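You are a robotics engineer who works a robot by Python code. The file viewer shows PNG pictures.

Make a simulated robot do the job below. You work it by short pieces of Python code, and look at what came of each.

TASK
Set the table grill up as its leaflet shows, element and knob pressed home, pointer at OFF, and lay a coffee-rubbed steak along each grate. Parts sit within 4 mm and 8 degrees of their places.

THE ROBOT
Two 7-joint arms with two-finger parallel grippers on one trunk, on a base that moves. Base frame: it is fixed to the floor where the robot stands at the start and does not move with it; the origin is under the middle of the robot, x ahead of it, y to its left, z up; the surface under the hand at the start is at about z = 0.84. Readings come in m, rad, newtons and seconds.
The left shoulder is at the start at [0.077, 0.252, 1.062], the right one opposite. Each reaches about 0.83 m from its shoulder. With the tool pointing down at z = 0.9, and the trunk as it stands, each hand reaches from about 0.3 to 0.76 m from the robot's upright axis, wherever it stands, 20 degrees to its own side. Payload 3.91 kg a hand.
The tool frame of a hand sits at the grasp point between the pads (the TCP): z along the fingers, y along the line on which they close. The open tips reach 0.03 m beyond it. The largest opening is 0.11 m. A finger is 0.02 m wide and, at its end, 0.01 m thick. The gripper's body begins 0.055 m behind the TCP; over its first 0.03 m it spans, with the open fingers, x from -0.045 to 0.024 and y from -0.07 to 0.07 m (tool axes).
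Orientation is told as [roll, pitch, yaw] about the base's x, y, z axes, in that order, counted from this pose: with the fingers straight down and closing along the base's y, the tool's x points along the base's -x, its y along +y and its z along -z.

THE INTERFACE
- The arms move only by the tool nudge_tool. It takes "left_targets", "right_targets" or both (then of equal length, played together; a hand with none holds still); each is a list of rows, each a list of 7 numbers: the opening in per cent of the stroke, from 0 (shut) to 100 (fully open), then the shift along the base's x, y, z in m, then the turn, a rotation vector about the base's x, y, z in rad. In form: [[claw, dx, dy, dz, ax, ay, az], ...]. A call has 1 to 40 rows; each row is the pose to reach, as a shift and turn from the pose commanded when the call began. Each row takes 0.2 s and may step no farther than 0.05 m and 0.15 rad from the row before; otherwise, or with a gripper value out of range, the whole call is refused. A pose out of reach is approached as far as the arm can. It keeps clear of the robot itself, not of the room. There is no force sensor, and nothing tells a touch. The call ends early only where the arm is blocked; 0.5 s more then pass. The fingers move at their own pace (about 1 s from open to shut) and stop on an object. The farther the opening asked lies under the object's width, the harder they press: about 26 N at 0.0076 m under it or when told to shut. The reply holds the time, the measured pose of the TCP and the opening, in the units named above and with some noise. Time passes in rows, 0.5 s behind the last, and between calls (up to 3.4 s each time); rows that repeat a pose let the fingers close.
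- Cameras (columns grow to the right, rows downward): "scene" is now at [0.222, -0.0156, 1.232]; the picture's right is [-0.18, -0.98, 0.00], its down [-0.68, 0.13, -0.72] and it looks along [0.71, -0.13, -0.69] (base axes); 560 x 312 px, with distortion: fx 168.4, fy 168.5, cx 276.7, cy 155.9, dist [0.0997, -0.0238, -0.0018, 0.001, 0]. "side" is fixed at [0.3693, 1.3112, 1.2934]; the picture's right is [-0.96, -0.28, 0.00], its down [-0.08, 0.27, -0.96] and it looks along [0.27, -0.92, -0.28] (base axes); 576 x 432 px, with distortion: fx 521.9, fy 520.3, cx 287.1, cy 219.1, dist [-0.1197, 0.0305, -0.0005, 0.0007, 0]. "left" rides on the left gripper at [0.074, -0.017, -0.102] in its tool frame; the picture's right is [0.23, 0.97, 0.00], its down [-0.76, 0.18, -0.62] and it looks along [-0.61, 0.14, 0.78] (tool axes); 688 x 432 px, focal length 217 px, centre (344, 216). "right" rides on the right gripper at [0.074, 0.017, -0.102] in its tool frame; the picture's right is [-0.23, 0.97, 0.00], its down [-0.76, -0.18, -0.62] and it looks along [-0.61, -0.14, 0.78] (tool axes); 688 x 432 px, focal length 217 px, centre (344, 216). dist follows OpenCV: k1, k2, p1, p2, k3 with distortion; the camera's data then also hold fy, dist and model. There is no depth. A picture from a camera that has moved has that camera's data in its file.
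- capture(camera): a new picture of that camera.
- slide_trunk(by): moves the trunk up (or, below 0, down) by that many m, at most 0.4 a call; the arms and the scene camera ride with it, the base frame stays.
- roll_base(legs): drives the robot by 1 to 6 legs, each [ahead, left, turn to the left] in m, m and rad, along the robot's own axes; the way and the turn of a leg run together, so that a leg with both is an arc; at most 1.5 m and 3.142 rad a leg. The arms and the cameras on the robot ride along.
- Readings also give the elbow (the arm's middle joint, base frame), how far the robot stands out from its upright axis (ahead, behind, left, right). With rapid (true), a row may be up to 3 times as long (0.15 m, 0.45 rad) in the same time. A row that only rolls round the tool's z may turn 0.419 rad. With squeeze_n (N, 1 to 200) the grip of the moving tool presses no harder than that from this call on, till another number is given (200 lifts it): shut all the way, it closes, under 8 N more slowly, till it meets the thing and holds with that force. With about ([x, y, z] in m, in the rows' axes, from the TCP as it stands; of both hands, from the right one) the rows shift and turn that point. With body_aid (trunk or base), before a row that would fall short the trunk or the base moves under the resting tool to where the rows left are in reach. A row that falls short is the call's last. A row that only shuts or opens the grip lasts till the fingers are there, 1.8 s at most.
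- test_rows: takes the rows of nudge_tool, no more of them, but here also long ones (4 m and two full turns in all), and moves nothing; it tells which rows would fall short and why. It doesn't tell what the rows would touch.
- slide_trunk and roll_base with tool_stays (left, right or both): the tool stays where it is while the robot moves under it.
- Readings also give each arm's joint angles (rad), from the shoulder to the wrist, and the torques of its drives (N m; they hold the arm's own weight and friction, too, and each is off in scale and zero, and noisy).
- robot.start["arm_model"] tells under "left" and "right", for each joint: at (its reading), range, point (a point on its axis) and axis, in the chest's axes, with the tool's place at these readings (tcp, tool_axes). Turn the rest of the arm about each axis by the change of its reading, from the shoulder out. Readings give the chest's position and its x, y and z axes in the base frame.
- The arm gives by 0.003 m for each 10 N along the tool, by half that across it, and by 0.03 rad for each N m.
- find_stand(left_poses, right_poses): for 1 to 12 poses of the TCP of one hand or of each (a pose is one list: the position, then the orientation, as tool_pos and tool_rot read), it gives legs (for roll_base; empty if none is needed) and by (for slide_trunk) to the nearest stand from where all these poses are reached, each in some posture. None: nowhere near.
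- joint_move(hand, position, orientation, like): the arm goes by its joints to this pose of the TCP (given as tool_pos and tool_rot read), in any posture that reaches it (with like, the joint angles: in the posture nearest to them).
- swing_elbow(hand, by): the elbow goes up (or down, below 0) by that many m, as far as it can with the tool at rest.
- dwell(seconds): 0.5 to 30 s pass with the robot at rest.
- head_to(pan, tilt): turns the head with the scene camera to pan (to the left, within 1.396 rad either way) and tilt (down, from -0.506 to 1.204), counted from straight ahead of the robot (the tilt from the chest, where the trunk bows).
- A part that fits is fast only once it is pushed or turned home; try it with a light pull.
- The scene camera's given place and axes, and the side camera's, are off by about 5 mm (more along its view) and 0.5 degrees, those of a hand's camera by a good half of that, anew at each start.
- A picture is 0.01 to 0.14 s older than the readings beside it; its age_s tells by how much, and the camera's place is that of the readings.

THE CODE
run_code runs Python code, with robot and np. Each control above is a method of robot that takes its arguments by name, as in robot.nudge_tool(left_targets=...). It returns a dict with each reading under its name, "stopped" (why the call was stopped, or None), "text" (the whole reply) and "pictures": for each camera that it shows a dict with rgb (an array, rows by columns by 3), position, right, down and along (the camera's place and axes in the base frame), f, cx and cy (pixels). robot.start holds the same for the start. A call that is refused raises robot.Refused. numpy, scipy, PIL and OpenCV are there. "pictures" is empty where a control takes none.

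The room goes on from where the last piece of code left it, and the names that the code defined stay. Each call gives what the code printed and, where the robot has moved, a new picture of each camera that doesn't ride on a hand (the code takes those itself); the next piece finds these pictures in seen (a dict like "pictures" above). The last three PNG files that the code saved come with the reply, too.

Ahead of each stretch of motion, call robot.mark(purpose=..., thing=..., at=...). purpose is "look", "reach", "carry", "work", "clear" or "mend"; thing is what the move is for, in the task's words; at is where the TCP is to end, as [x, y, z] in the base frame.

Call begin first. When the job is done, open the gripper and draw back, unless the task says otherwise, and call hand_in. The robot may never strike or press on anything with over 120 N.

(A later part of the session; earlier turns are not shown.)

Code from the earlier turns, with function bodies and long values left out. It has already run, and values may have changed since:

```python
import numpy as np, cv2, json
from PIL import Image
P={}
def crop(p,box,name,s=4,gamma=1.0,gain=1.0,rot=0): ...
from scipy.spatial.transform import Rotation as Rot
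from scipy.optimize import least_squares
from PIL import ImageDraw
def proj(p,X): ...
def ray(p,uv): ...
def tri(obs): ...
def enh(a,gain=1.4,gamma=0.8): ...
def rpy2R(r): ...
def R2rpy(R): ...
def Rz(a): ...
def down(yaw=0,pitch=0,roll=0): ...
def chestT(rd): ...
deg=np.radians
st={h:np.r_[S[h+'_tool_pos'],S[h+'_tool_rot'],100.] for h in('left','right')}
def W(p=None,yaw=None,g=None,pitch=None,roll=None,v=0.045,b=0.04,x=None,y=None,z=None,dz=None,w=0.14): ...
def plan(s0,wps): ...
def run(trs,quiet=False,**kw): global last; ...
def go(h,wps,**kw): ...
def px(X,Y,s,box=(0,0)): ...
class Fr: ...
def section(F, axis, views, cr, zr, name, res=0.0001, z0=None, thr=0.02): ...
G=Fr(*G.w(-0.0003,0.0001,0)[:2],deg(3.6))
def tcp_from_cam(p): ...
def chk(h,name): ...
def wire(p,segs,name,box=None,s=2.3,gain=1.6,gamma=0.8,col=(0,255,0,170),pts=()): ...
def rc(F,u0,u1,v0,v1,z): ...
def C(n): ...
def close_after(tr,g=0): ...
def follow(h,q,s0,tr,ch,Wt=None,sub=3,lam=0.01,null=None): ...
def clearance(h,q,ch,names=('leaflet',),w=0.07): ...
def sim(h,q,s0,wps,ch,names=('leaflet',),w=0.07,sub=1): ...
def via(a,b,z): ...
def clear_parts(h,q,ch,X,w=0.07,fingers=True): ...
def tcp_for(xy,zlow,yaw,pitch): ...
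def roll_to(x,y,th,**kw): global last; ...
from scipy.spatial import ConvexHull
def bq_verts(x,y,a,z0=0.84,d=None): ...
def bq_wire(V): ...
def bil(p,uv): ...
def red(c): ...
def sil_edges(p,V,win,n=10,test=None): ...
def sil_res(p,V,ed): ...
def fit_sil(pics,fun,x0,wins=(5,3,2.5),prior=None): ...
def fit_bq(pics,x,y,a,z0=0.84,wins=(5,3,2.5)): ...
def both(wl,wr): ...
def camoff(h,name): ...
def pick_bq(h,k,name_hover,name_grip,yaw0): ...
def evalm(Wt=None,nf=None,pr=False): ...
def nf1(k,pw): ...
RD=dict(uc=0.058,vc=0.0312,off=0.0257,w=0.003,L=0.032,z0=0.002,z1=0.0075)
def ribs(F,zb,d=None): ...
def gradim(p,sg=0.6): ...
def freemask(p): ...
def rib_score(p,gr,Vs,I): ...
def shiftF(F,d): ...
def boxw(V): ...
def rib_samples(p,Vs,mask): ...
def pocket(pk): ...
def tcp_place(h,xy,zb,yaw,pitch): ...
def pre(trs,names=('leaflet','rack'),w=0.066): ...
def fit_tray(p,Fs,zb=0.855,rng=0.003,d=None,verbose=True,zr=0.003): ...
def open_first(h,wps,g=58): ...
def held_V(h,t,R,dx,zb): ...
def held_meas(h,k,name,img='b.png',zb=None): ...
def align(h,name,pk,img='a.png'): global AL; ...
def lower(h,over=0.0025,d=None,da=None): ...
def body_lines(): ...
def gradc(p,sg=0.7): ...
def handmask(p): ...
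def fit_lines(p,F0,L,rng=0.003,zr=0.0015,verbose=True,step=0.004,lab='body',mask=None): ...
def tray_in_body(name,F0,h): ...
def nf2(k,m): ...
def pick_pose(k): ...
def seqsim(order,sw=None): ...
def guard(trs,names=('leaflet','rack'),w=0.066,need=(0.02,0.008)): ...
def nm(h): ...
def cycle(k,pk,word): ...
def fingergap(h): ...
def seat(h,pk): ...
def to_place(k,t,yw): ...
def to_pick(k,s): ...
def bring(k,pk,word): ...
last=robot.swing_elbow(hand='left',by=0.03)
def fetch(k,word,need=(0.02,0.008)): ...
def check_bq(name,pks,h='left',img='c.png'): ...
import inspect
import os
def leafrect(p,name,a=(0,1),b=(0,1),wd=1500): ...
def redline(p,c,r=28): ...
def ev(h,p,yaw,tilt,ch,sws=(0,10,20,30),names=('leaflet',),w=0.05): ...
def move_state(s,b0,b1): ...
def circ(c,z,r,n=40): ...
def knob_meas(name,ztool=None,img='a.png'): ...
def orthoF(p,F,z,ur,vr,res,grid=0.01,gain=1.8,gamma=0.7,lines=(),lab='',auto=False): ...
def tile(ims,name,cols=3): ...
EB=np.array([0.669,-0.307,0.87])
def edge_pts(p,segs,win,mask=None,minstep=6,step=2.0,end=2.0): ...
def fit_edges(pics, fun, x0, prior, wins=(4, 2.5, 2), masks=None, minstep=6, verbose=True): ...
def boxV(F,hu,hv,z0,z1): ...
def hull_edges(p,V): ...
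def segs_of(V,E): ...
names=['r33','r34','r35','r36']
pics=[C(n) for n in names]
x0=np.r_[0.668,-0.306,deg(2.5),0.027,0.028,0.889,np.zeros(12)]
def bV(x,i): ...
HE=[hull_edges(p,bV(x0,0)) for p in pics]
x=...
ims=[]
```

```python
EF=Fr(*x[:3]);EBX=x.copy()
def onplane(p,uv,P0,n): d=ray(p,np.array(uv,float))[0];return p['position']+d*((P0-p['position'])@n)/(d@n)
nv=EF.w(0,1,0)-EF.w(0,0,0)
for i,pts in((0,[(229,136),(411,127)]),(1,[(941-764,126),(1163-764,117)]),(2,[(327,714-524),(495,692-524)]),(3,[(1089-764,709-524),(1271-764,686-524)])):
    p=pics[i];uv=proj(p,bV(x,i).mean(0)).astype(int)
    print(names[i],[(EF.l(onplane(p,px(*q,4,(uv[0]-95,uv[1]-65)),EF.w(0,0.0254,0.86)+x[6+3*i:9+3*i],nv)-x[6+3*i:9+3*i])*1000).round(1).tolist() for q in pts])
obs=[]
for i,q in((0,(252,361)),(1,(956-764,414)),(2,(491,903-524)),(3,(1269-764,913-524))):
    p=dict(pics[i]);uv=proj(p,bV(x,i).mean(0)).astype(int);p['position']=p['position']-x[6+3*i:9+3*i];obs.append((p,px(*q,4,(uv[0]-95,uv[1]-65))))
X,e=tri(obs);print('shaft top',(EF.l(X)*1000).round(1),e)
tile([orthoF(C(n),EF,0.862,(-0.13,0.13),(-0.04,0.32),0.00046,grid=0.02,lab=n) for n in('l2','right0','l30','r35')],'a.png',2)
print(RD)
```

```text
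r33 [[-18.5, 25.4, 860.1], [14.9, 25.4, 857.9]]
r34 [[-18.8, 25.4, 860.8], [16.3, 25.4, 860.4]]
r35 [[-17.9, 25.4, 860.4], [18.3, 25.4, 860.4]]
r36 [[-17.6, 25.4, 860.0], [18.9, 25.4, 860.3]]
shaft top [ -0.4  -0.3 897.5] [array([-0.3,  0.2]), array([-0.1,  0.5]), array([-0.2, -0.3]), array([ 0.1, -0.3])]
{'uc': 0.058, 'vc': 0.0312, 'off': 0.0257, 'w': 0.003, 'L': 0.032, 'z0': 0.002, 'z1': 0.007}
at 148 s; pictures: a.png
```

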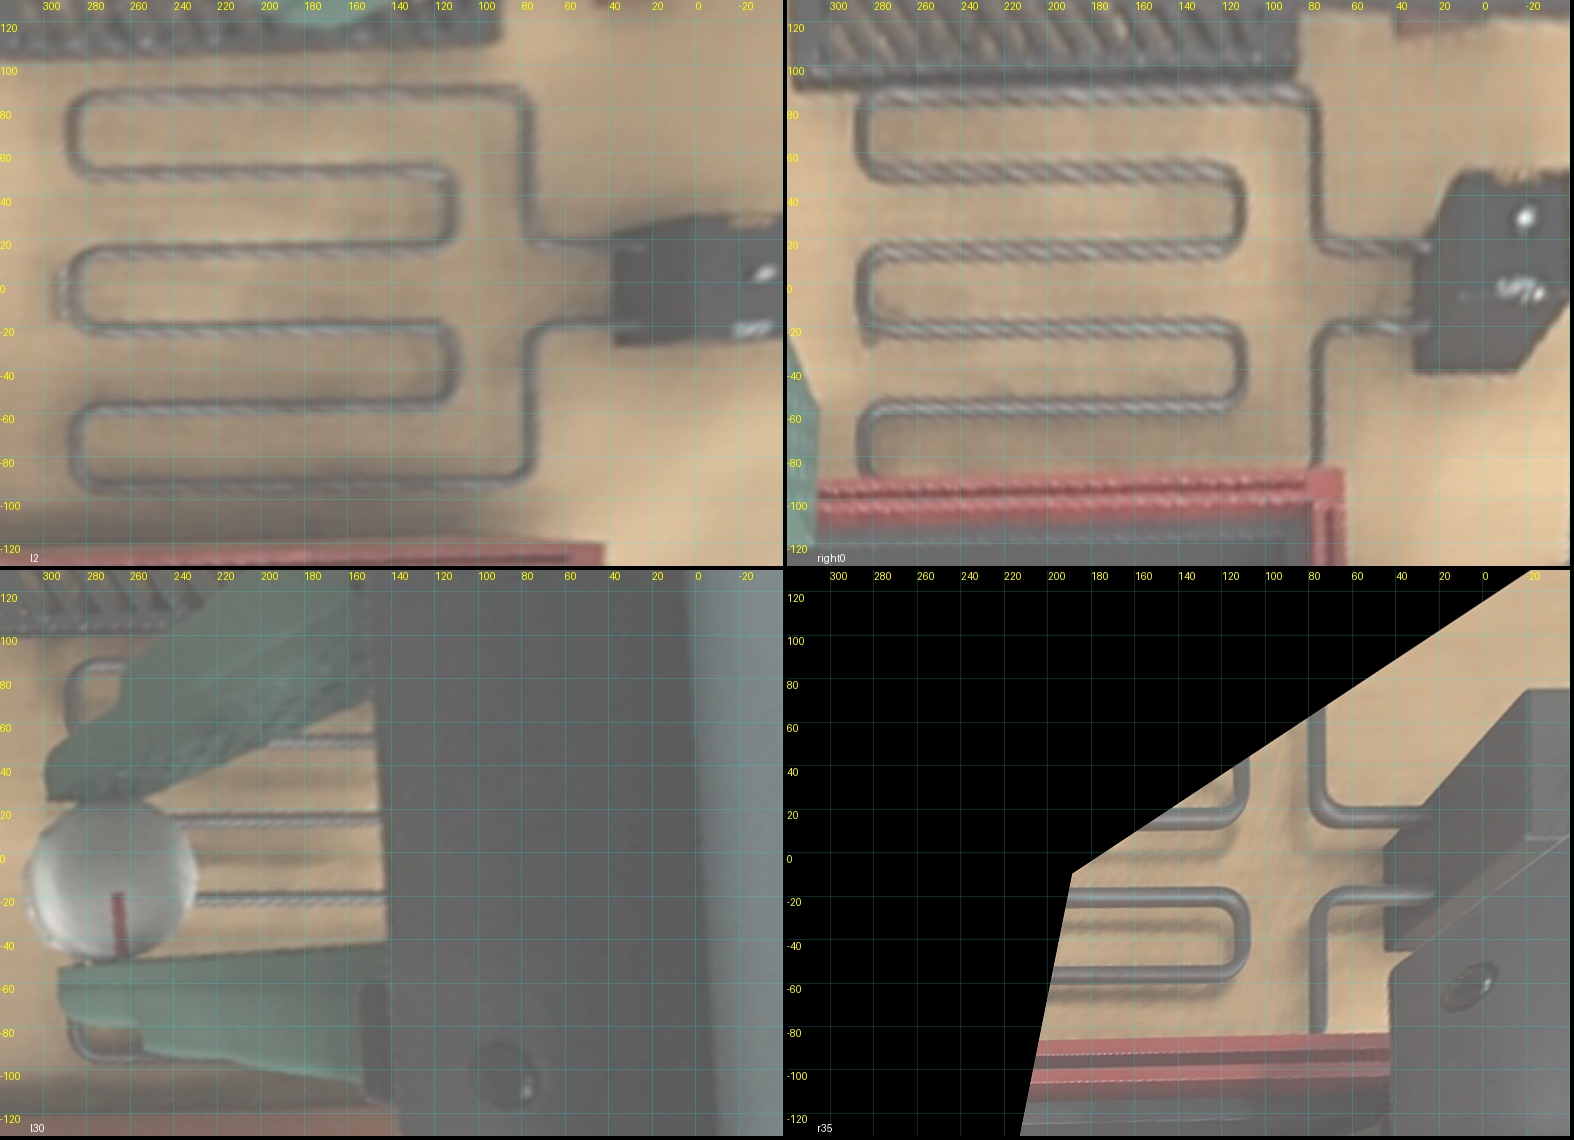

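```python
EF=Fr(0.6705,-0.3072,deg(2.85));EH=(0.0269,0.0253,0.049)
h='right';ywE=EF.a-np.pi;ptE=deg(-15);b=tcp_for(EF.w(-0.002,0,0)[:2],0.8645,ywE,ptE);print(b,down(ywE,ptE)[:,2])
wE=[W(z=0.975,v=0.03,b=0.025),W((b[0],b[1],0.965),yaw=ywE,pitch=ptE,g=68,b=0.025),W(b,v=0.022)]
tr=close_after(open_first(h,wE));guard({h:tr},w=0.07)
qs,_=follow(h,last['right_joint angles'],st[h],tr,chestT(last),sub=1);print([round(clearance(h,q,chestT(last),('rim',))[0]*1000) for q in qs]);print(tr[:,[0,1,2,5,6]].round(3))
robot.mark(purpose="reach", thing="element", at=[float(v) for v in b])
run({h:tr});nE=nm(h);p=chk(h,nE)
def elem_wire(F,z0):
    V=boxV(F,EH[0],EH[1],z0,z0+EH[2]);S_=[V[[0,1,2,3,0]],V[[4,5,6,7,4]]]+[V[[i,i+4]] for i in range(4)]
    pts=[(-18,25),(-18,76),(-90,76),(-90,286.5),(-54,286.5),(-54,112),(-18,112),(-18,286.5),(18,286.5),(18,112),(54,112),(54,286.5),(90,286.5),(90,76),(18,76),(18,25)];a=np.array(pts)/1000
    return S_+[F.w(a[:,0],a[:,1],z0+0.0193)]
wire(p,elem_wire(EF,0.841),'a.png',s=2.3)
```

```text
[ 0.675 -0.307  0.896] [-0.258 -0.013 -0.966]
  plan right 20 rows, end sw -0 j4 0.31 err 0  | leaflet 177 cam at [ 0.47 -0.19  0.97] | rack 221 cam at [ 0.47 -0.18  0.89]
[34, 50, 78, 107, 114, 112, 111, 109, 108, 107, 109, 113, 117, 127, 141, 144, 133, 123, 119, 119]
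[[ 0.468 -0.184  0.894 -1.516 58.   ]
 [ 0.468 -0.184  0.909 -1.516 58.   ]
 [ 0.468 -0.184  0.938 -1.516 58.   ]
 [ 0.472 -0.187  0.967 -1.547 58.199]
 [ 0.489 -0.197  0.974 -1.677 59.027]
 [ 0.506 -0.207  0.973 -1.808 59.856]
 [ 0.523 -0.217  0.972 -1.939 60.684]
 [ 0.541 -0.227  0.971 -2.069 61.513]
 [ 0.558 -0.238  0.971 -2.2   62.341]
 [ 0.575 -0.248  0.97  -2.33  63.17 ]
 [ 0.592 -0.258  0.969 -2.461 63.998]
 [ 0.61  -0.268  0.968 -2.592 64.827]
 [ 0.627 -0.278  0.967 -2.722 65.655]
 [ 0.644 -0.288  0.967 -2.853 66.484]
 [ 0.661 -0.299  0.965 -2.983 67.312]
 [ 0.675 -0.307  0.947 -3.088 67.973]
 [ 0.675 -0.307  0.926 -3.092 68.   ]
 [ 0.675 -0.307  0.905 -3.092 68.   ]
 [ 0.675 -0.307  0.896 -3.092 68.   ]
 [ 0.675 -0.307  0.896 -3.092  0.   ]]
right pos [0.6754, -0.3061, 0.8949] rot [  -0.1  -15.1 -177. ] w 0.0517 err mm [-0.1  0.9 -1.2] 
   q [ 1.311  0.82  -1.487  1.426 -1.595  1.475  0.932] elbow [0.5492, -0.5429, 1.1586] sw -0 tq [18.42, 3.29, 6.05, 2.38, 0.41, 0.61, -0.05]
t 153.1 stopped None base [0.139, -0.1979, 0.401] chest [0.1318, -0.2013, 1.2592] [0.9123, 0.3845, -0.1409]
{"right joints allow a turn about the tool's z of": [1.92, -3.84]}
r37 tcp by camera [0.6758, -0.3063, 0.8969] [  -0.21  -15.07 -176.87] minus cmd mm [0.3 0.6 0.9]
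at 153 s; pictures: scene, side, a.png
```

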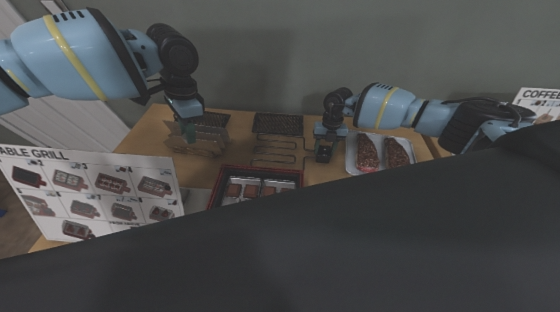

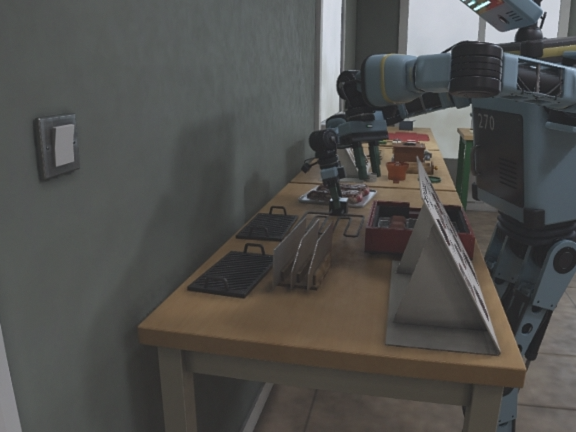

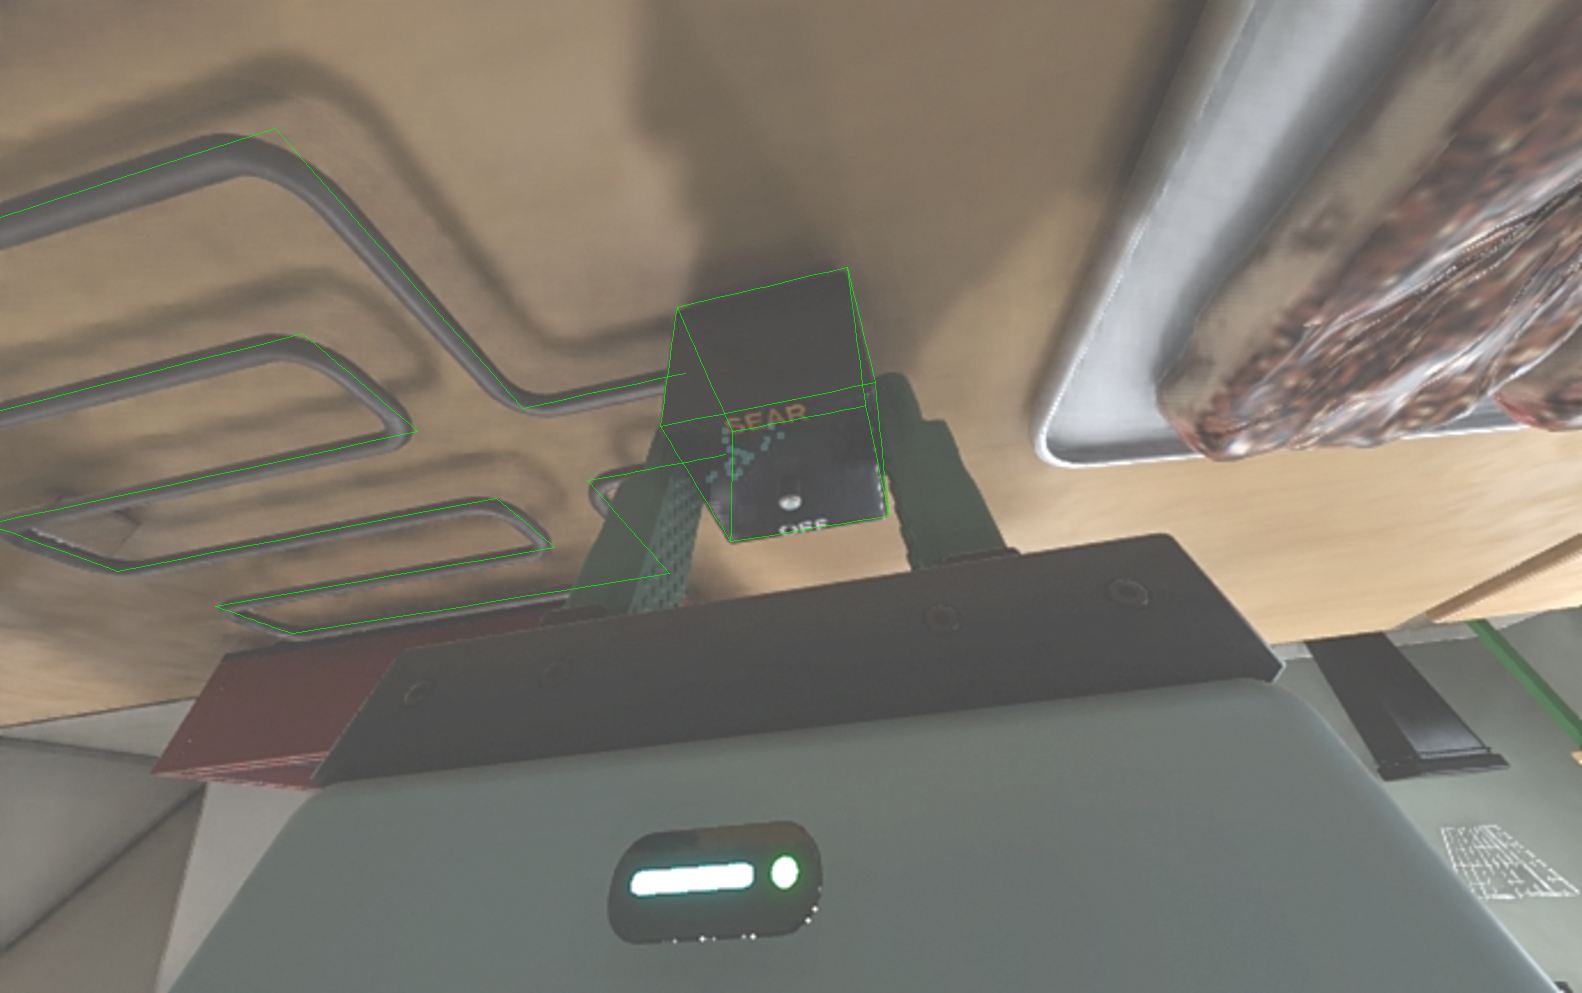

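```python
def tube_sil(a,b,r,cam):
    t=(b-a)/np.linalg.norm(b-a);v=a-cam;v-=t*(t@v);d=np.linalg.norm(v);v/=d;n=np.cross(t,v);k=r/d
    return [[a+r*(s*n*np.sqrt(1-k*k)-v*k),b+r*(s*n*np.sqrt(1-k*k)-v*k)] for s in(1,-1)]
EP=dict(pitch=0.036,r=0.0037,zt=0.0193,v0=0.076,v1=0.112,v2=0.2865,hu=0.027,hv=0.026,h=0.049)
def elem_local(E=EP):
    pt,z=E['pitch'],E['zt'];R_=[]
    for k in(2.5,1.5,0.5,-0.5,-1.5): R_.append(((k*pt,(E['v0'] if abs(k)>2 else E['v1'])+0.018,z),(k*pt,E['v2']-0.018,z)))
    R_.append(((2.5*pt-0.016,E['v0'],z),(0.5*pt+0.016,E['v0'],z)));R_.append(((0.5*pt,0.035,z),(0.5*pt,E['v0']-0.016,z)))
    R_.append(((1.5*pt-0.013,E['v1'],z),(0.5*pt+0.013,E['v1'],z)))
    return np.array(R_),boxV(Fr(0,0,0),E['hu'],E['hv'],0,E['h'])
def pose6(x): return np.array(x[:3]),Rz(x[5])@Rot.from_euler('xy',x[3:5]).as_matrix()
def elem_segs(o,R,cam,E=EP,BE=((0,1),(0,4),(1,5),(6,7))):
    T,V=elem_local(E);T=o+T@R.T;V=o+V@R.T
    return np.array(sum([tube_sil(a,b,E['r'],cam) for a,b in T],[])+[[V[i],V[j]] for i,j in BE])
p=C('r37');m=handmask(p);cam=p['position']
x0=np.r_[EF.x,EF.y,0.841,0,0,EF.a,0.036,0.0193,0.076,0.112,0.049]
def f(x,i):
    E=dict(EP,pitch=x[6],zt=x[7],v0=x[8],v1=x[9],h=x[10]);return elem_segs(*pose6(x),cam,E)
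x=fit_edges([p],f,x0+np.r_[-0.001,0,0,0,0,0,0,-0.001,0,0,0],[.003,.003,.0007,.002,.002,.02,.0002,.002,.002,.002,.002],(4,3,2),[m]);print((x*1000).round(1),np.degrees(x[3:6]))
wire(p,f(x,0),'a.png',(0,30,420,290),3.7,col=(0,255,0,110))
```

```text
edges [767] res [0.38]
[ 666.2 -307.   835.8  -15.3   10.7   61.3   37.3   21.9   80.1  116.4   52.3] [-0.878  0.614  3.512]
at 153 s; pictures: a.png
```

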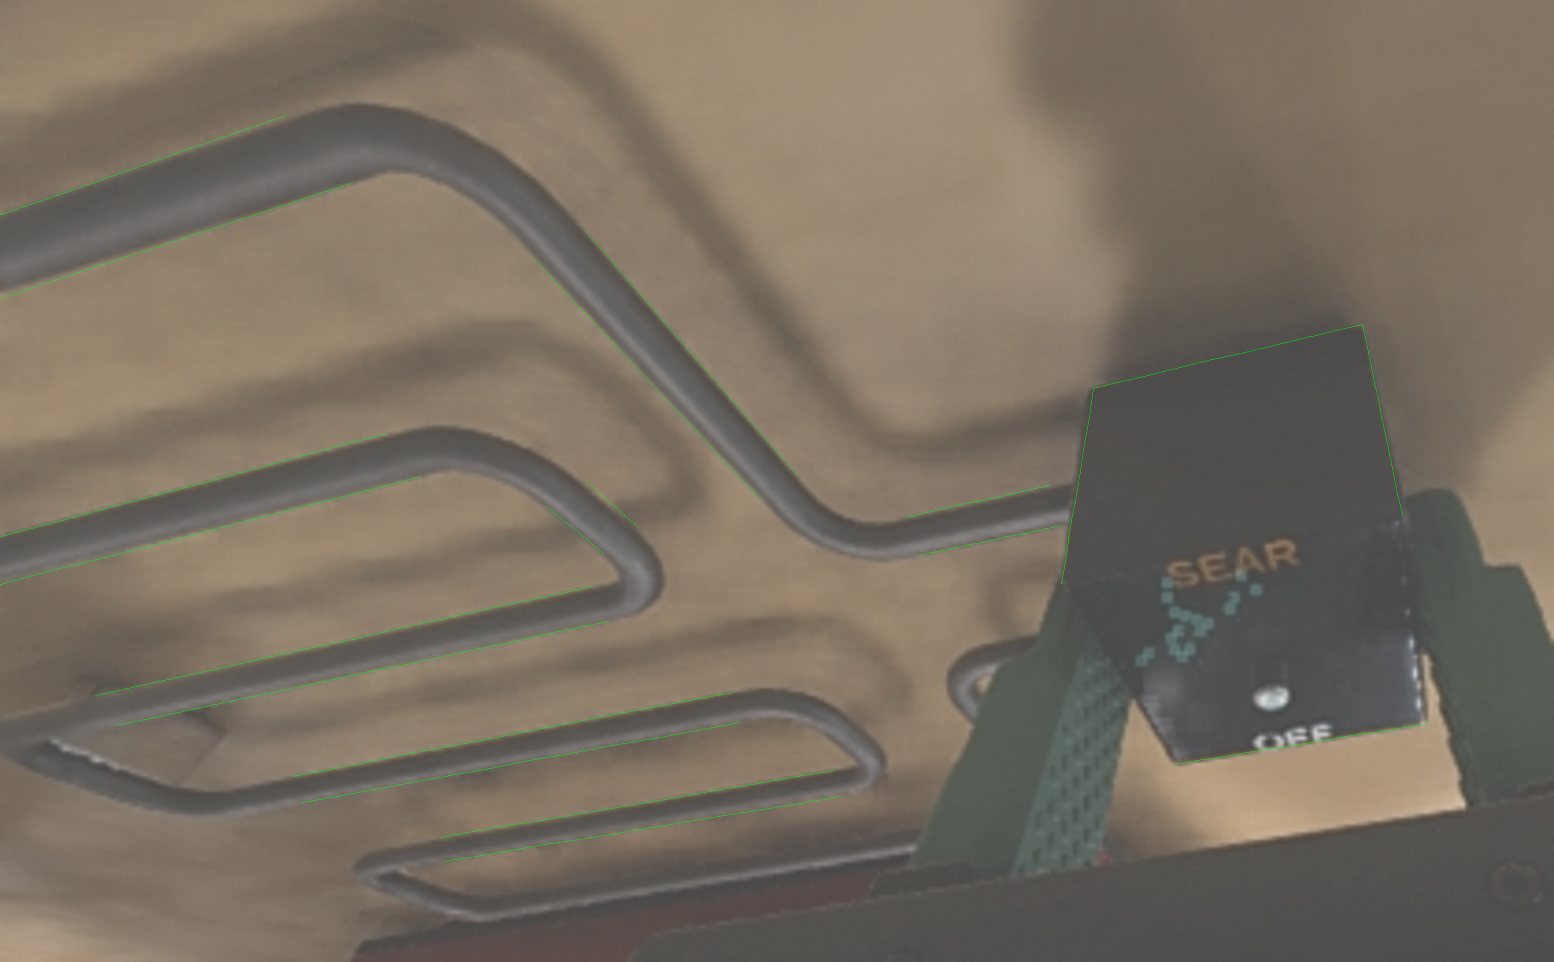

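```python
src=inspect.getsource(edge_pts).replace("g=np.linalg.norm(np.diff(pr,axis=0),axis=1);","mu=pr.mean();pr=(pr/mu)**GAM[0]*mu/GAM[0];g=np.linalg.norm(np.diff(pr,axis=0),axis=1);")
GAM=[2.2];exec(src)
names=['r33','r34','r35','r36','r37'];pics=[C(n) for n in names];ms=[handmask(p) for p in pics]
BEs=HE+[[(0,1),(0,4),(1,5),(6,7)]]
def f(x,i):
    E=dict(EP,pitch=x[3],zt=x[4],v0=x[5],v1=x[6],h=x[7],hu=x[8],hv=x[9],r=x[10]);o=np.r_[x[:2],0.841]+x[11+3*i:14+3*i]
    a=x[2]+(x[26] if i==4 else 0);R=Rz(a)@Rot.from_euler('x',x[27] if i==4 else 0).as_matrix()
    S_=elem_segs(o,R,pics[i]['position'],E,BEs[i])
    return S_[12-2:] if i in(2,3) else S_
x0=np.r_[EF.x,EF.y,EF.a,0.036,0.0193,0.076,0.112,0.049,0.027,0.026,0.0035,np.zeros(17)]
x=fit_edges(pics,f,x0,[.003,.003,.02,.001,.002,.002,.002,.002,.002,.0002,.001]+[0.0001]*15+[0.002,0.002],(5,3,2),ms)
print((x[:11]*1000).round(2),np.degrees(x[[2,26,27]]));print((x[11:26].reshape(-1,3)*1000).round(1))
wire(pics[4],f(x,4),'a.png',(0,30,420,290),3.7,col=(0,255,0,110));wire(pics[0],f(x,0),'b.png',(0,0,300,260),4,col=(0,255,0,110))
```

```text
edges [363, 429, 176, 152, 770] res [0.34, 0.44, 0.2, 0.19, 0.2]
[ 670.53 -306.88   47.8    35.75   19.67   76.79  111.53   49.63   26.65   25.39    3.35] [ 2.739  0.222 -0.117]
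[[-0.2 -0.8  0.1]
 [ 0.   0.7  0.1]
 [ 0.1 -1.4  0.3]
 [ 0.1  0.5 -0. ]
 [-0.5  0.   0.4]]
at 153 s; pictures: a.png, b.png
```

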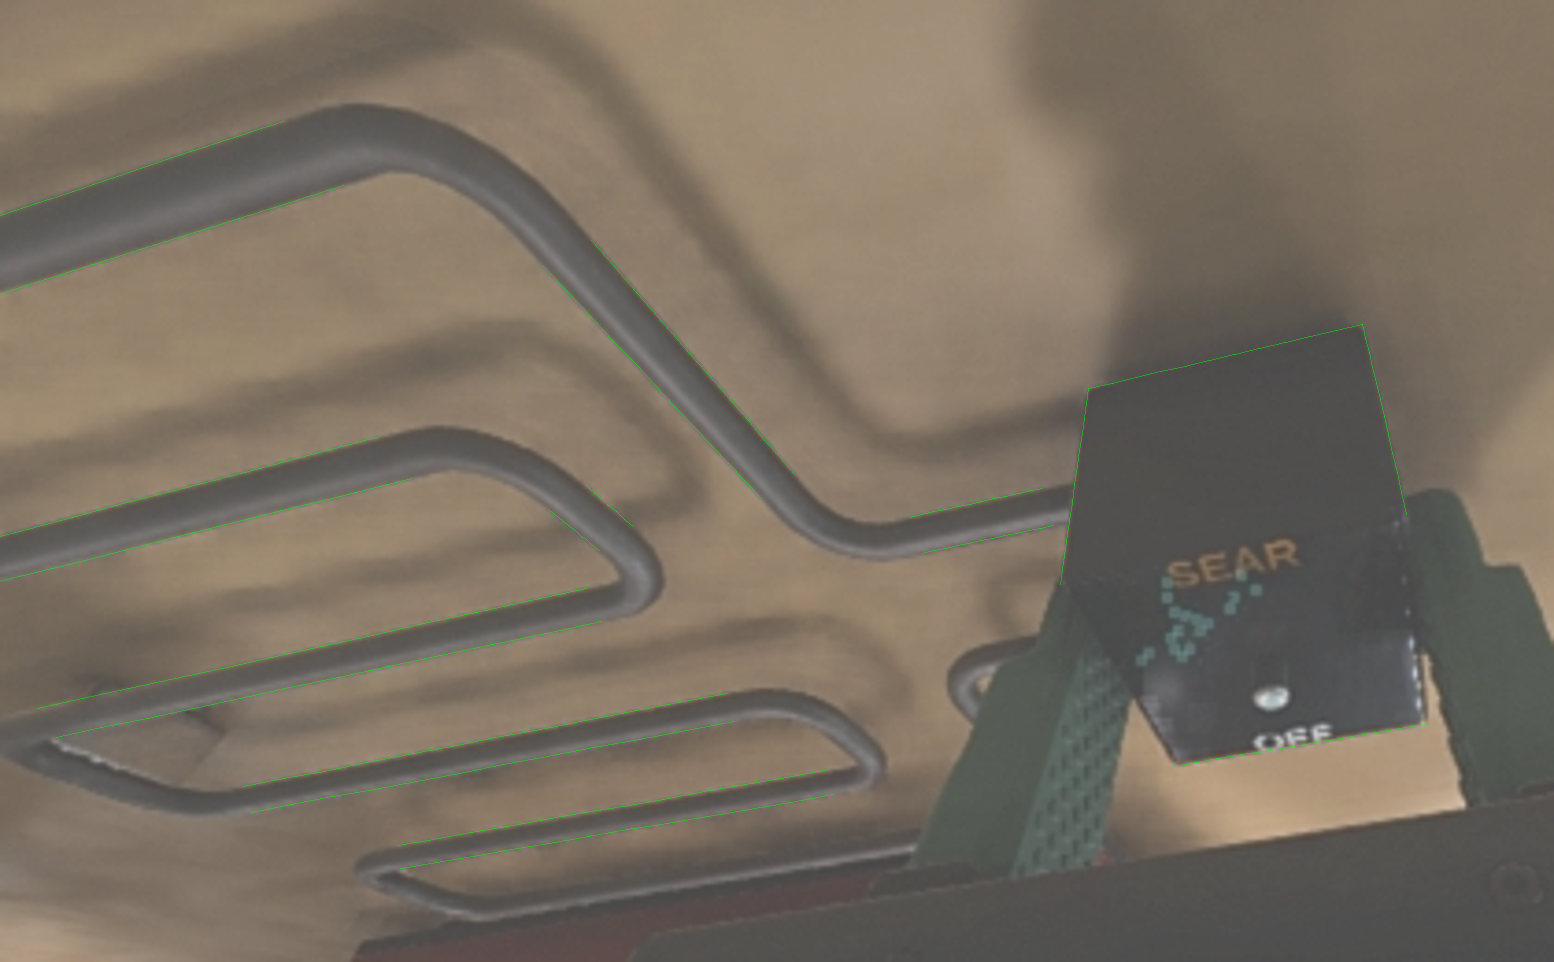

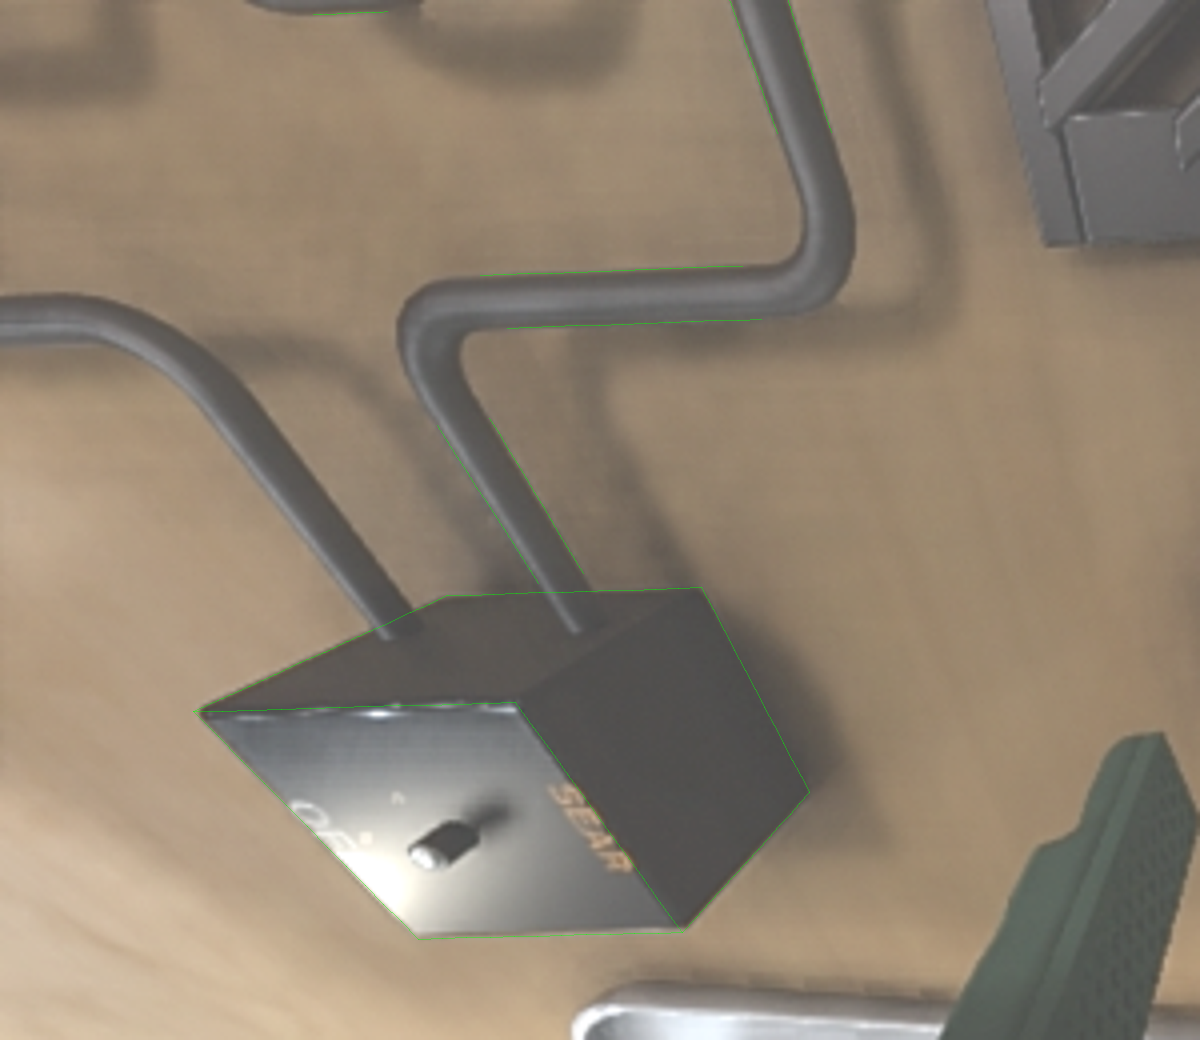

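```python
EP.update(pitch=x[3],zt=x[4],v0=x[5],v1=x[6],h=x[7],hu=x[8],hv=x[9],r=x[10])
p=C('r37');t,R=tcp_from_cam(p);o=np.r_[x[:2],0.841]+x[23:26];Re=Rz(x[2]+x[26])@Rot.from_euler('x',x[27]).as_matrix()
EL=dict(o=R.T@(o-t),R=R.T@Re);print(EL)
def elem_meas(name,img='a.png',mask=None,prior=(.001,.0002,.0002,.02,.01,.01),wins=(6,3,2),BE=((0,1),(0,4),(1,5),(6,7)),minstep=6):
    p=C(name);t,R=tcp_from_cam(p);o0=t+R@EL['o'];R0=R@EL['R'];piv=o0+R0@np.array([0,0,0.037])
    def ps(x): Rr=R0@Rot.from_rotvec(x[3:6]).as_matrix()@R0.T;return piv+Rr@(o0-piv)+R0@x[:3],Rr@R0
    x=fit_edges([p],lambda x,i:elem_segs(*ps(x),p['position'],EP,BE),np.zeros(6),prior,wins,[handmask(p) if mask is None else mask],minstep)
    o,Re=ps(x);print('  in grip: shift mm',(x[:3]*1000).round(2),'turn deg',np.degrees(x[3:]).round(2),'| box bottom',o.round(4).tolist(),'rpy',Rot.from_matrix(Re).as_euler('xyz',degrees=True).round(2))
    wire(p,elem_segs(o,Re,p['position'],EP,BE),img,(0,0,460,300),3.4,col=(0,255,0,110));return dict(o=R.T@(o-t),R=R.T@Re),o,Re
h='right';robot.mark(purpose="carry", thing="element", at=[0.423,-0.272,0.925])
go(h,[W(dz=0.02,v=0.015,b=0.01),W(dz=0.07,v=0.03)]);n=nm(h);chk(h,n);E1,o,Re=elem_meas(n)
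```

```text
{'o': array([0.009, 0.   , 0.055]), 'R': array([[ 0.966,  0.003, -0.26 ],
       [ 0.002, -1.   , -0.006],
       [-0.26 ,  0.005, -0.966]])}
right pos [0.6777, -0.3064, 0.9857] rot [   0.2  -15.1 -176.8] w 0.0517 err mm [ 2.2  0.6 -0.4] 
   q [ 1.452  0.878 -1.449  1.541 -1.513  1.634  1.004] elbow [0.5501, -0.5568, 1.202] sw -3 tq [20.08, 2.52, 7.76, 2.26, 0.49, 0.43, -0.12]
t 154.6 stopped None base [0.139, -0.1979, 0.401] chest [0.1315, -0.2018, 1.26] [0.9124, 0.3846, -0.1397]
{"right joints allow a turn about the tool's z of": [1.92, -4.014]}
r38 tcp by camera [0.6771, -0.3072, 0.9874] [   0.12  -15.07 -176.99] minus cmd mm [ 1.6 -0.2  1.3]
  edges [779] res [0.2]
  in grip: shift mm [ 0.09 -0.12  0.12] turn deg [0.06 0.04 0.02] | box bottom [0.6714, -0.3082, 0.932] rpy [-0.38  0.04  2.95]
at 155 s; pictures: scene, side, a.png
```

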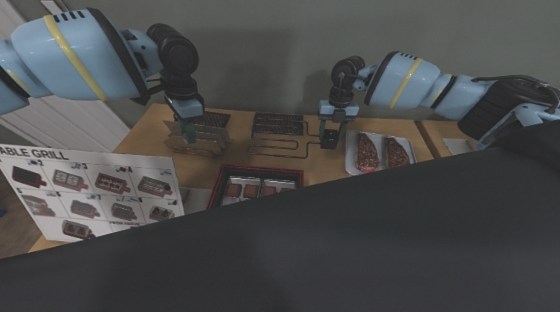

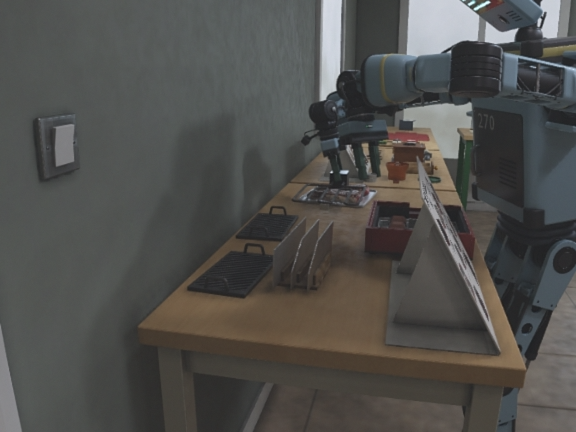

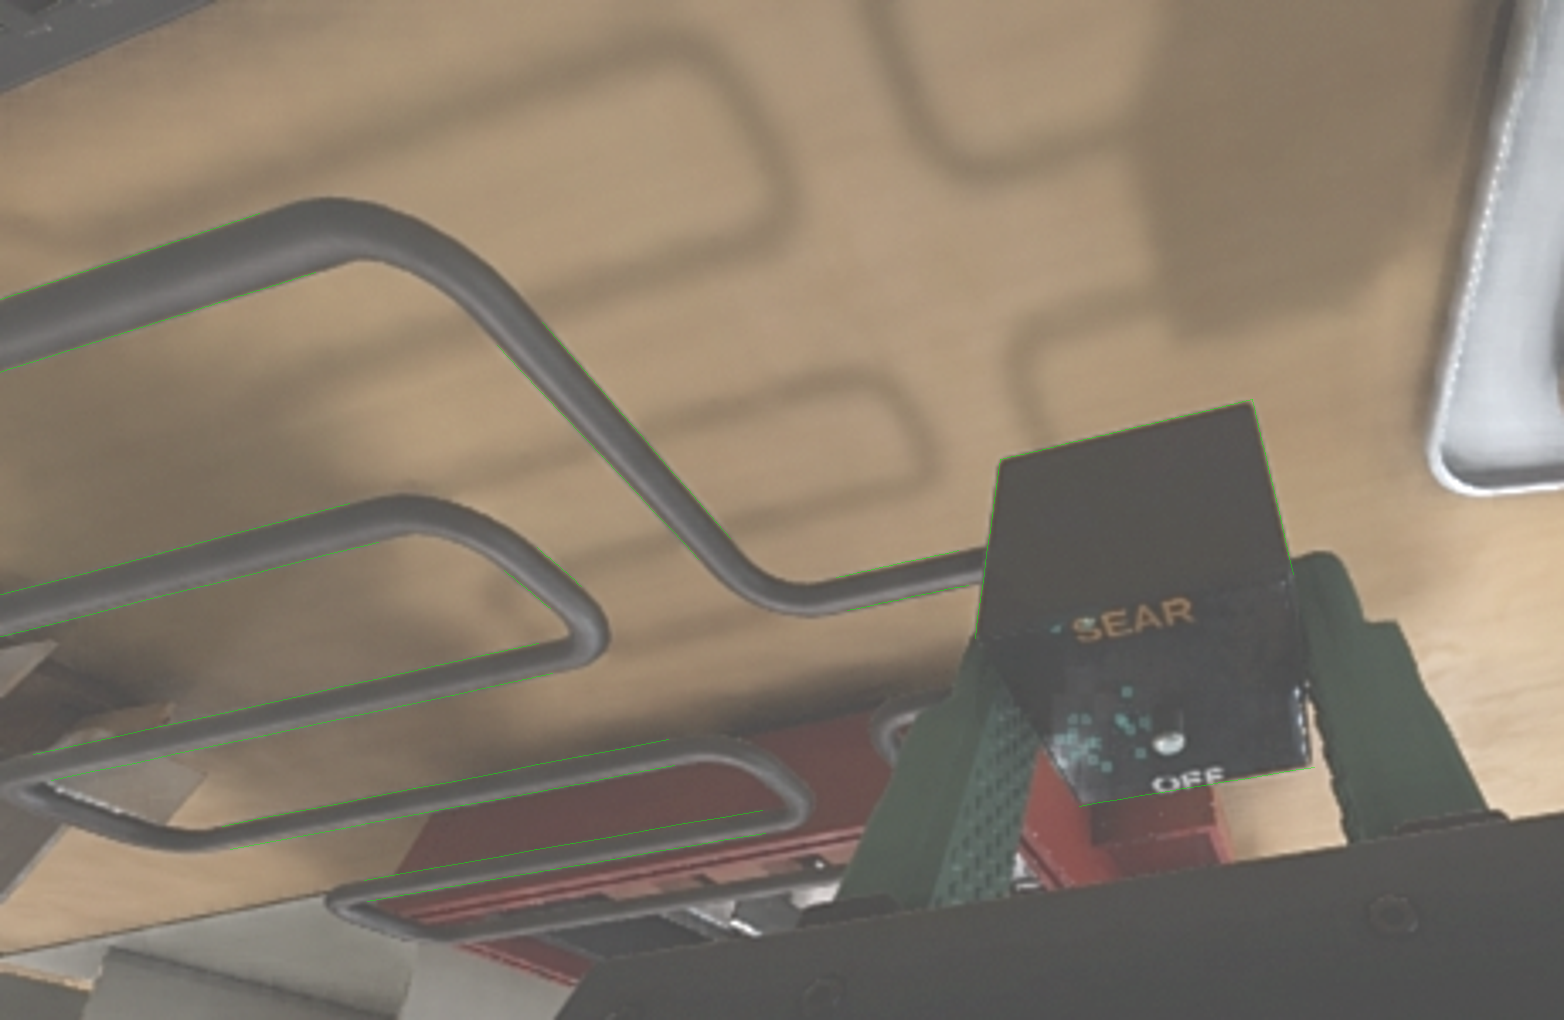

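```python
def tool_for(h,H,o,Rw):
    # tool state that puts the held thing's frame at (o,Rw)
    Rt=Rw@H['R'].T;rp=np.array(R2rpy(Rt));rp[2]+=2*np.pi*np.round((st[h][5]-rp[2])/(2*np.pi));return np.r_[o-Rt@H['o'],rp]
def WS(s,**kw): return W(s[:3],roll=s[3],pitch=s[4],yaw=s[5],**kw)
def correct(h,cur_o,cur_R,des_o,des_R,gain_rot=1.0):
    # new commanded state after moving the held frame from its measured pose to the wanted one
    t,R=cur_t
    dR=Rot.from_rotvec(Rot.from_matrix(des_R@cur_R.T).as_rotvec()*gain_rot).as_matrix();rp=np.array(R2rpy(dR@rpy2R(st[h][3:6])));rp[2]+=2*np.pi*np.round((st[h][5]-rp[2])/(2*np.pi))
    return np.r_[st[h][:3]+(des_o+dR@(t-cur_o)-t),rp]
EL=E1;h='right';cur_t=tcp_from_cam(C('r38'))
s=correct(h,o,Re,G.w(0.0003,-0.1803,0.8945),Rz(G.a));print(s,np.degrees(s[3:]))
tr=plan(st[h],[W((s[0],s[1],st[h][2]),roll=s[3],pitch=s[4],yaw=s[5],v=0.04,b=0.012),W(z=s[2],v=0.018)]);guard({h:tr},w=0.052);print(tr[:,:3].round(3))
run({h:tr});n=nm(h);chk(h,n);print(n)
crop(C(n),(0,0,688,432),'b.png',2.3,0.8,1.7)
```

```text
[ 0.422 -0.271  0.949 -0.007 -0.261 -3.079] [  -0.397  -14.96  -176.401]
  plan right 10 rows, end sw -5 j4 0.12 err 0  | leaflet 286 hand at [ 0.42 -0.27  0.97] | rack 327 hand at [ 0.58 -0.29  0.99]
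[[ 0.656 -0.304  0.986]
 [ 0.619 -0.299  0.986]
 [ 0.583 -0.294  0.986]
 [ 0.547 -0.289  0.986]
 [ 0.51  -0.283  0.986]
 [ 0.474 -0.278  0.986]
 [ 0.438 -0.273  0.986]
 [ 0.422 -0.271  0.972]
 [ 0.422 -0.271  0.956]
 [ 0.422 -0.271  0.949]]
right pos [0.4239, -0.2712, 0.9484] rot [  -0.5  -15.4 -176.5] w 0.0517 err mm [ 2.  -0.4 -0.2] 
   q [ 1.26   0.909 -1.553  2.354 -1.747  1.464  1.772] elbow [0.533, -0.5732, 1.1559] sw -6 tq [13.48, 2.53, 5.83, 4.6, 0.47, -0.02, -0.06]
t 157.0 stopped None base [0.139, -0.1979, 0.401] chest [0.1314, -0.2017, 1.2598] [0.9123, 0.3845, -0.1409]
{"right joints allow a turn about the tool's z of": [1.222, -4.712]}
r39 tcp by camera [0.4247, -0.2707, 0.9494] [  -0.4   -15.3  -176.63] minus cmd mm [2.8 0.1 0.8]
r39
at 157 s; pictures: scene, side, b.png
```

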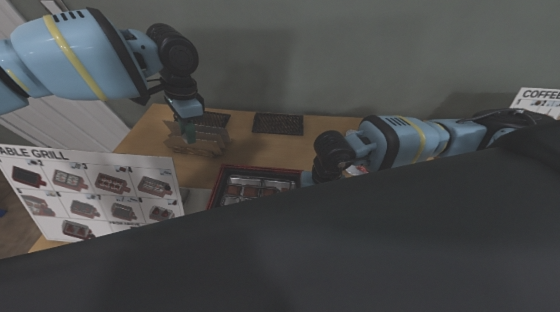

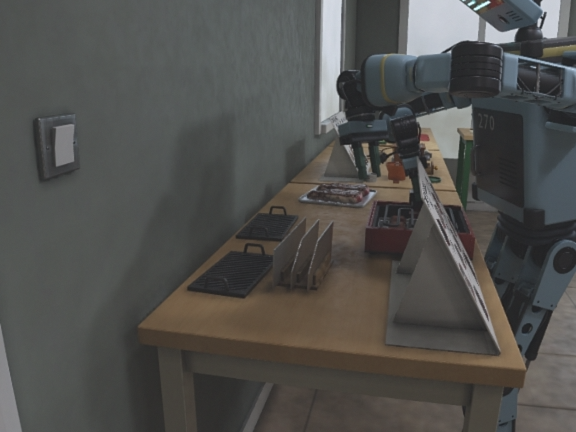

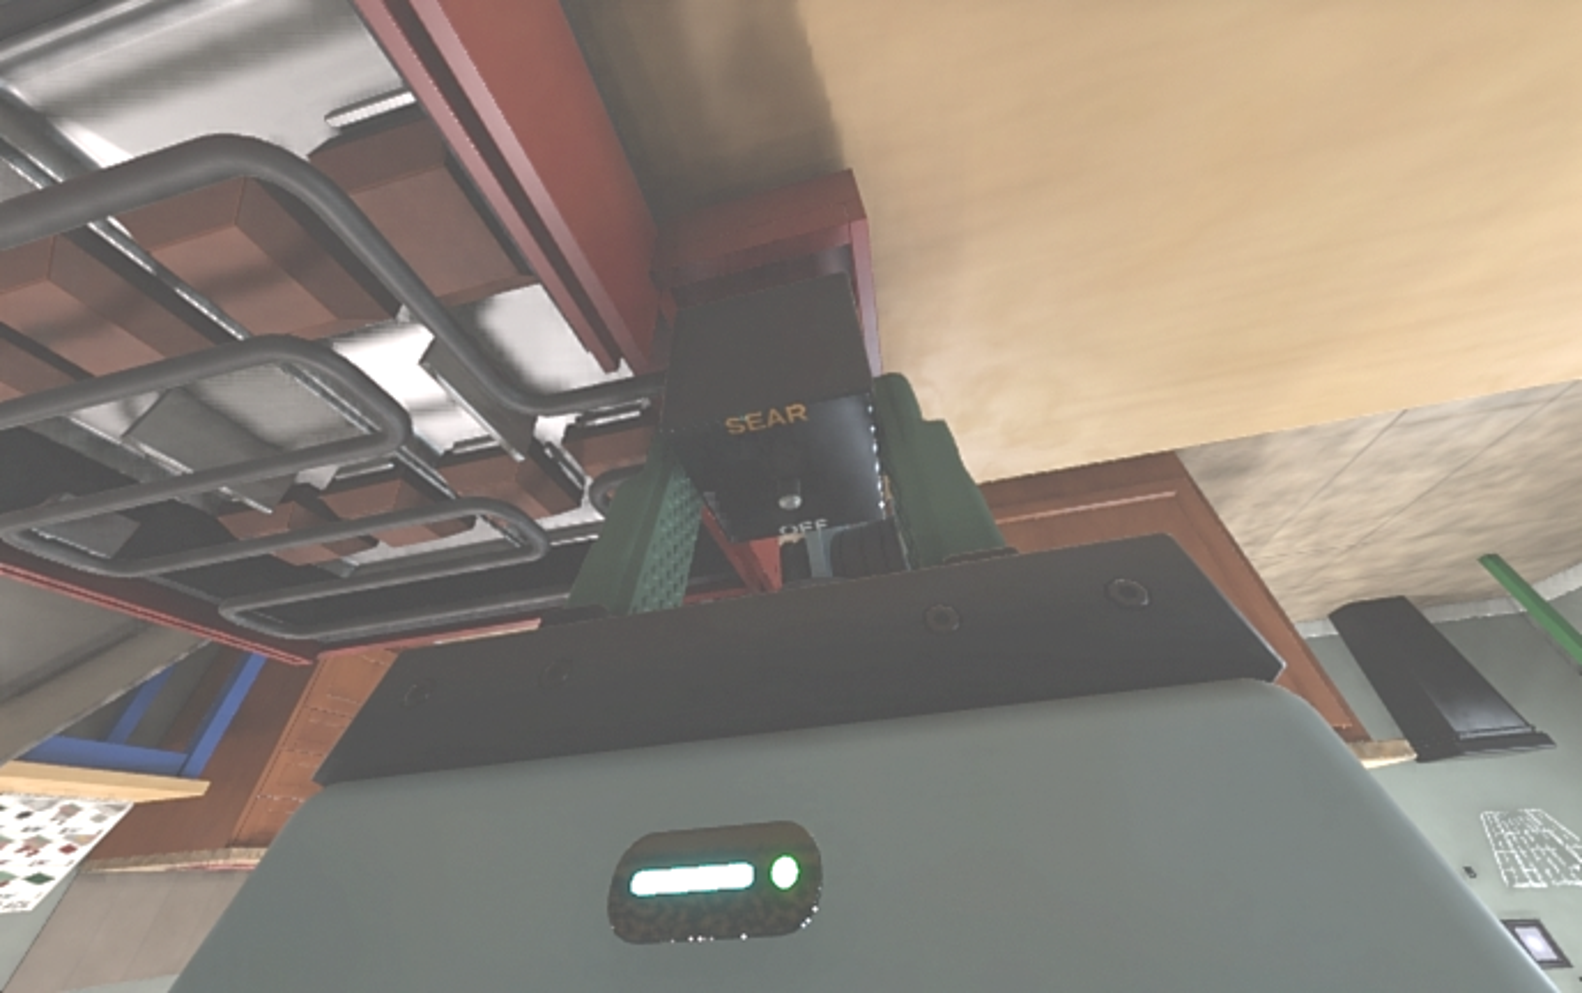

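```python
SO=dict(u0=-0.0284,u1=0.0289,uo=0.035,v=-0.2079,vo=-0.2132,z=0.882,zf=0.870)
def sock_L():
    return np.array([[(SO['u1'],-0.152,.882),(SO['u1'],-0.206,.882)],[(SO['uo'],-0.152,.882),(SO['uo'],-0.212,.882)],[(0.034,SO['vo'],.882),(-0.02,SO['vo'],.882)],[(0.028,SO['v'],.882),(0.012,SO['v'],.882)],
      [(0.035,-0.2132,.880),(0.035,-0.2132,.856)],
      [(0.11,-0.1473,.9145),(0.03,-0.1473,.9145)],[(0.11,-0.1427,.9145),(0.03,-0.1427,.9145)],[(0.11,-0.1392,.9145),(0.03,-0.1392,.9145)],[(0.11,-0.1345,.9145),(0.03,-0.1345,.9145)]])
def Lw(F,L,dz=0): L=np.asarray(L);return F.w(L[...,0],L[...,1],L[...,2]+dz)
def sock_meas(name,img='a.png',prior=(.003,.003,.002,.0002)):
    p=C(name);t,R=tcp_from_cam(p);o=t+R@EL['o'];Re=R@EL['R'];L=sock_L()
    x=fit_edges([p],lambda x,i:Lw(shiftF(G,x),L,x[3]),np.zeros(4),prior,(4,2.5,2),minstep=4);F=shiftF(G,x)
    print('  body shift',(x[[0,1,3]]*1000).round(1),'deg %.2f'%np.degrees(x[2]),'| box in body mm',((F.l(o)-[0,0,x[3]])*1000).round(1),'rpy',(Rot.from_matrix(Rz(F.a).T@Re).as_euler('xyz',degrees=True)).round(2))
    V=o+elem_local()[1]@Re.T
    wire(p,list(Lw(F,L,x[3]))+[V[[0,1,2,3,0]],V[[4,5,6,7,4]],rc(F,SO['u0'],SO['u1'],SO['v'],-0.1474,0.882+x[3])],img,(200,30,420,250),6,gain=2.2,col=(0,255,0,100));return F,x[3],o,Re
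F,dz,o,Re=sock_meas('r39')
sock_meas('r39','b.png',(.003,.003,.002,.003));
E2,_,_=elem_meas('r39','c.png',wins=(2.5,2))
```

```text
edges [359] res [0.5]
  body shift [-0.  -0.4  0.9] deg 0.13 | box in body mm [   0.9 -179.4  893.1] rpy [ 0.12  0.28 -0.55]
  edges [359] res [0.48]
  body shift [ 0.1 -0.4  1. ] deg 0.09 | box in body mm [   0.8 -179.4  892.9] rpy [ 0.12  0.28 -0.51]
  edges [763] res [0.19]
  in grip: shift mm [ 0.15 -0.23  0.16] turn deg [-0.08 -0.05  0.05] | box bottom [0.419, -0.2715, 0.8941] rpy [0.04 0.22 3.23]
at 157 s; pictures: a.png, b.png, c.png
```

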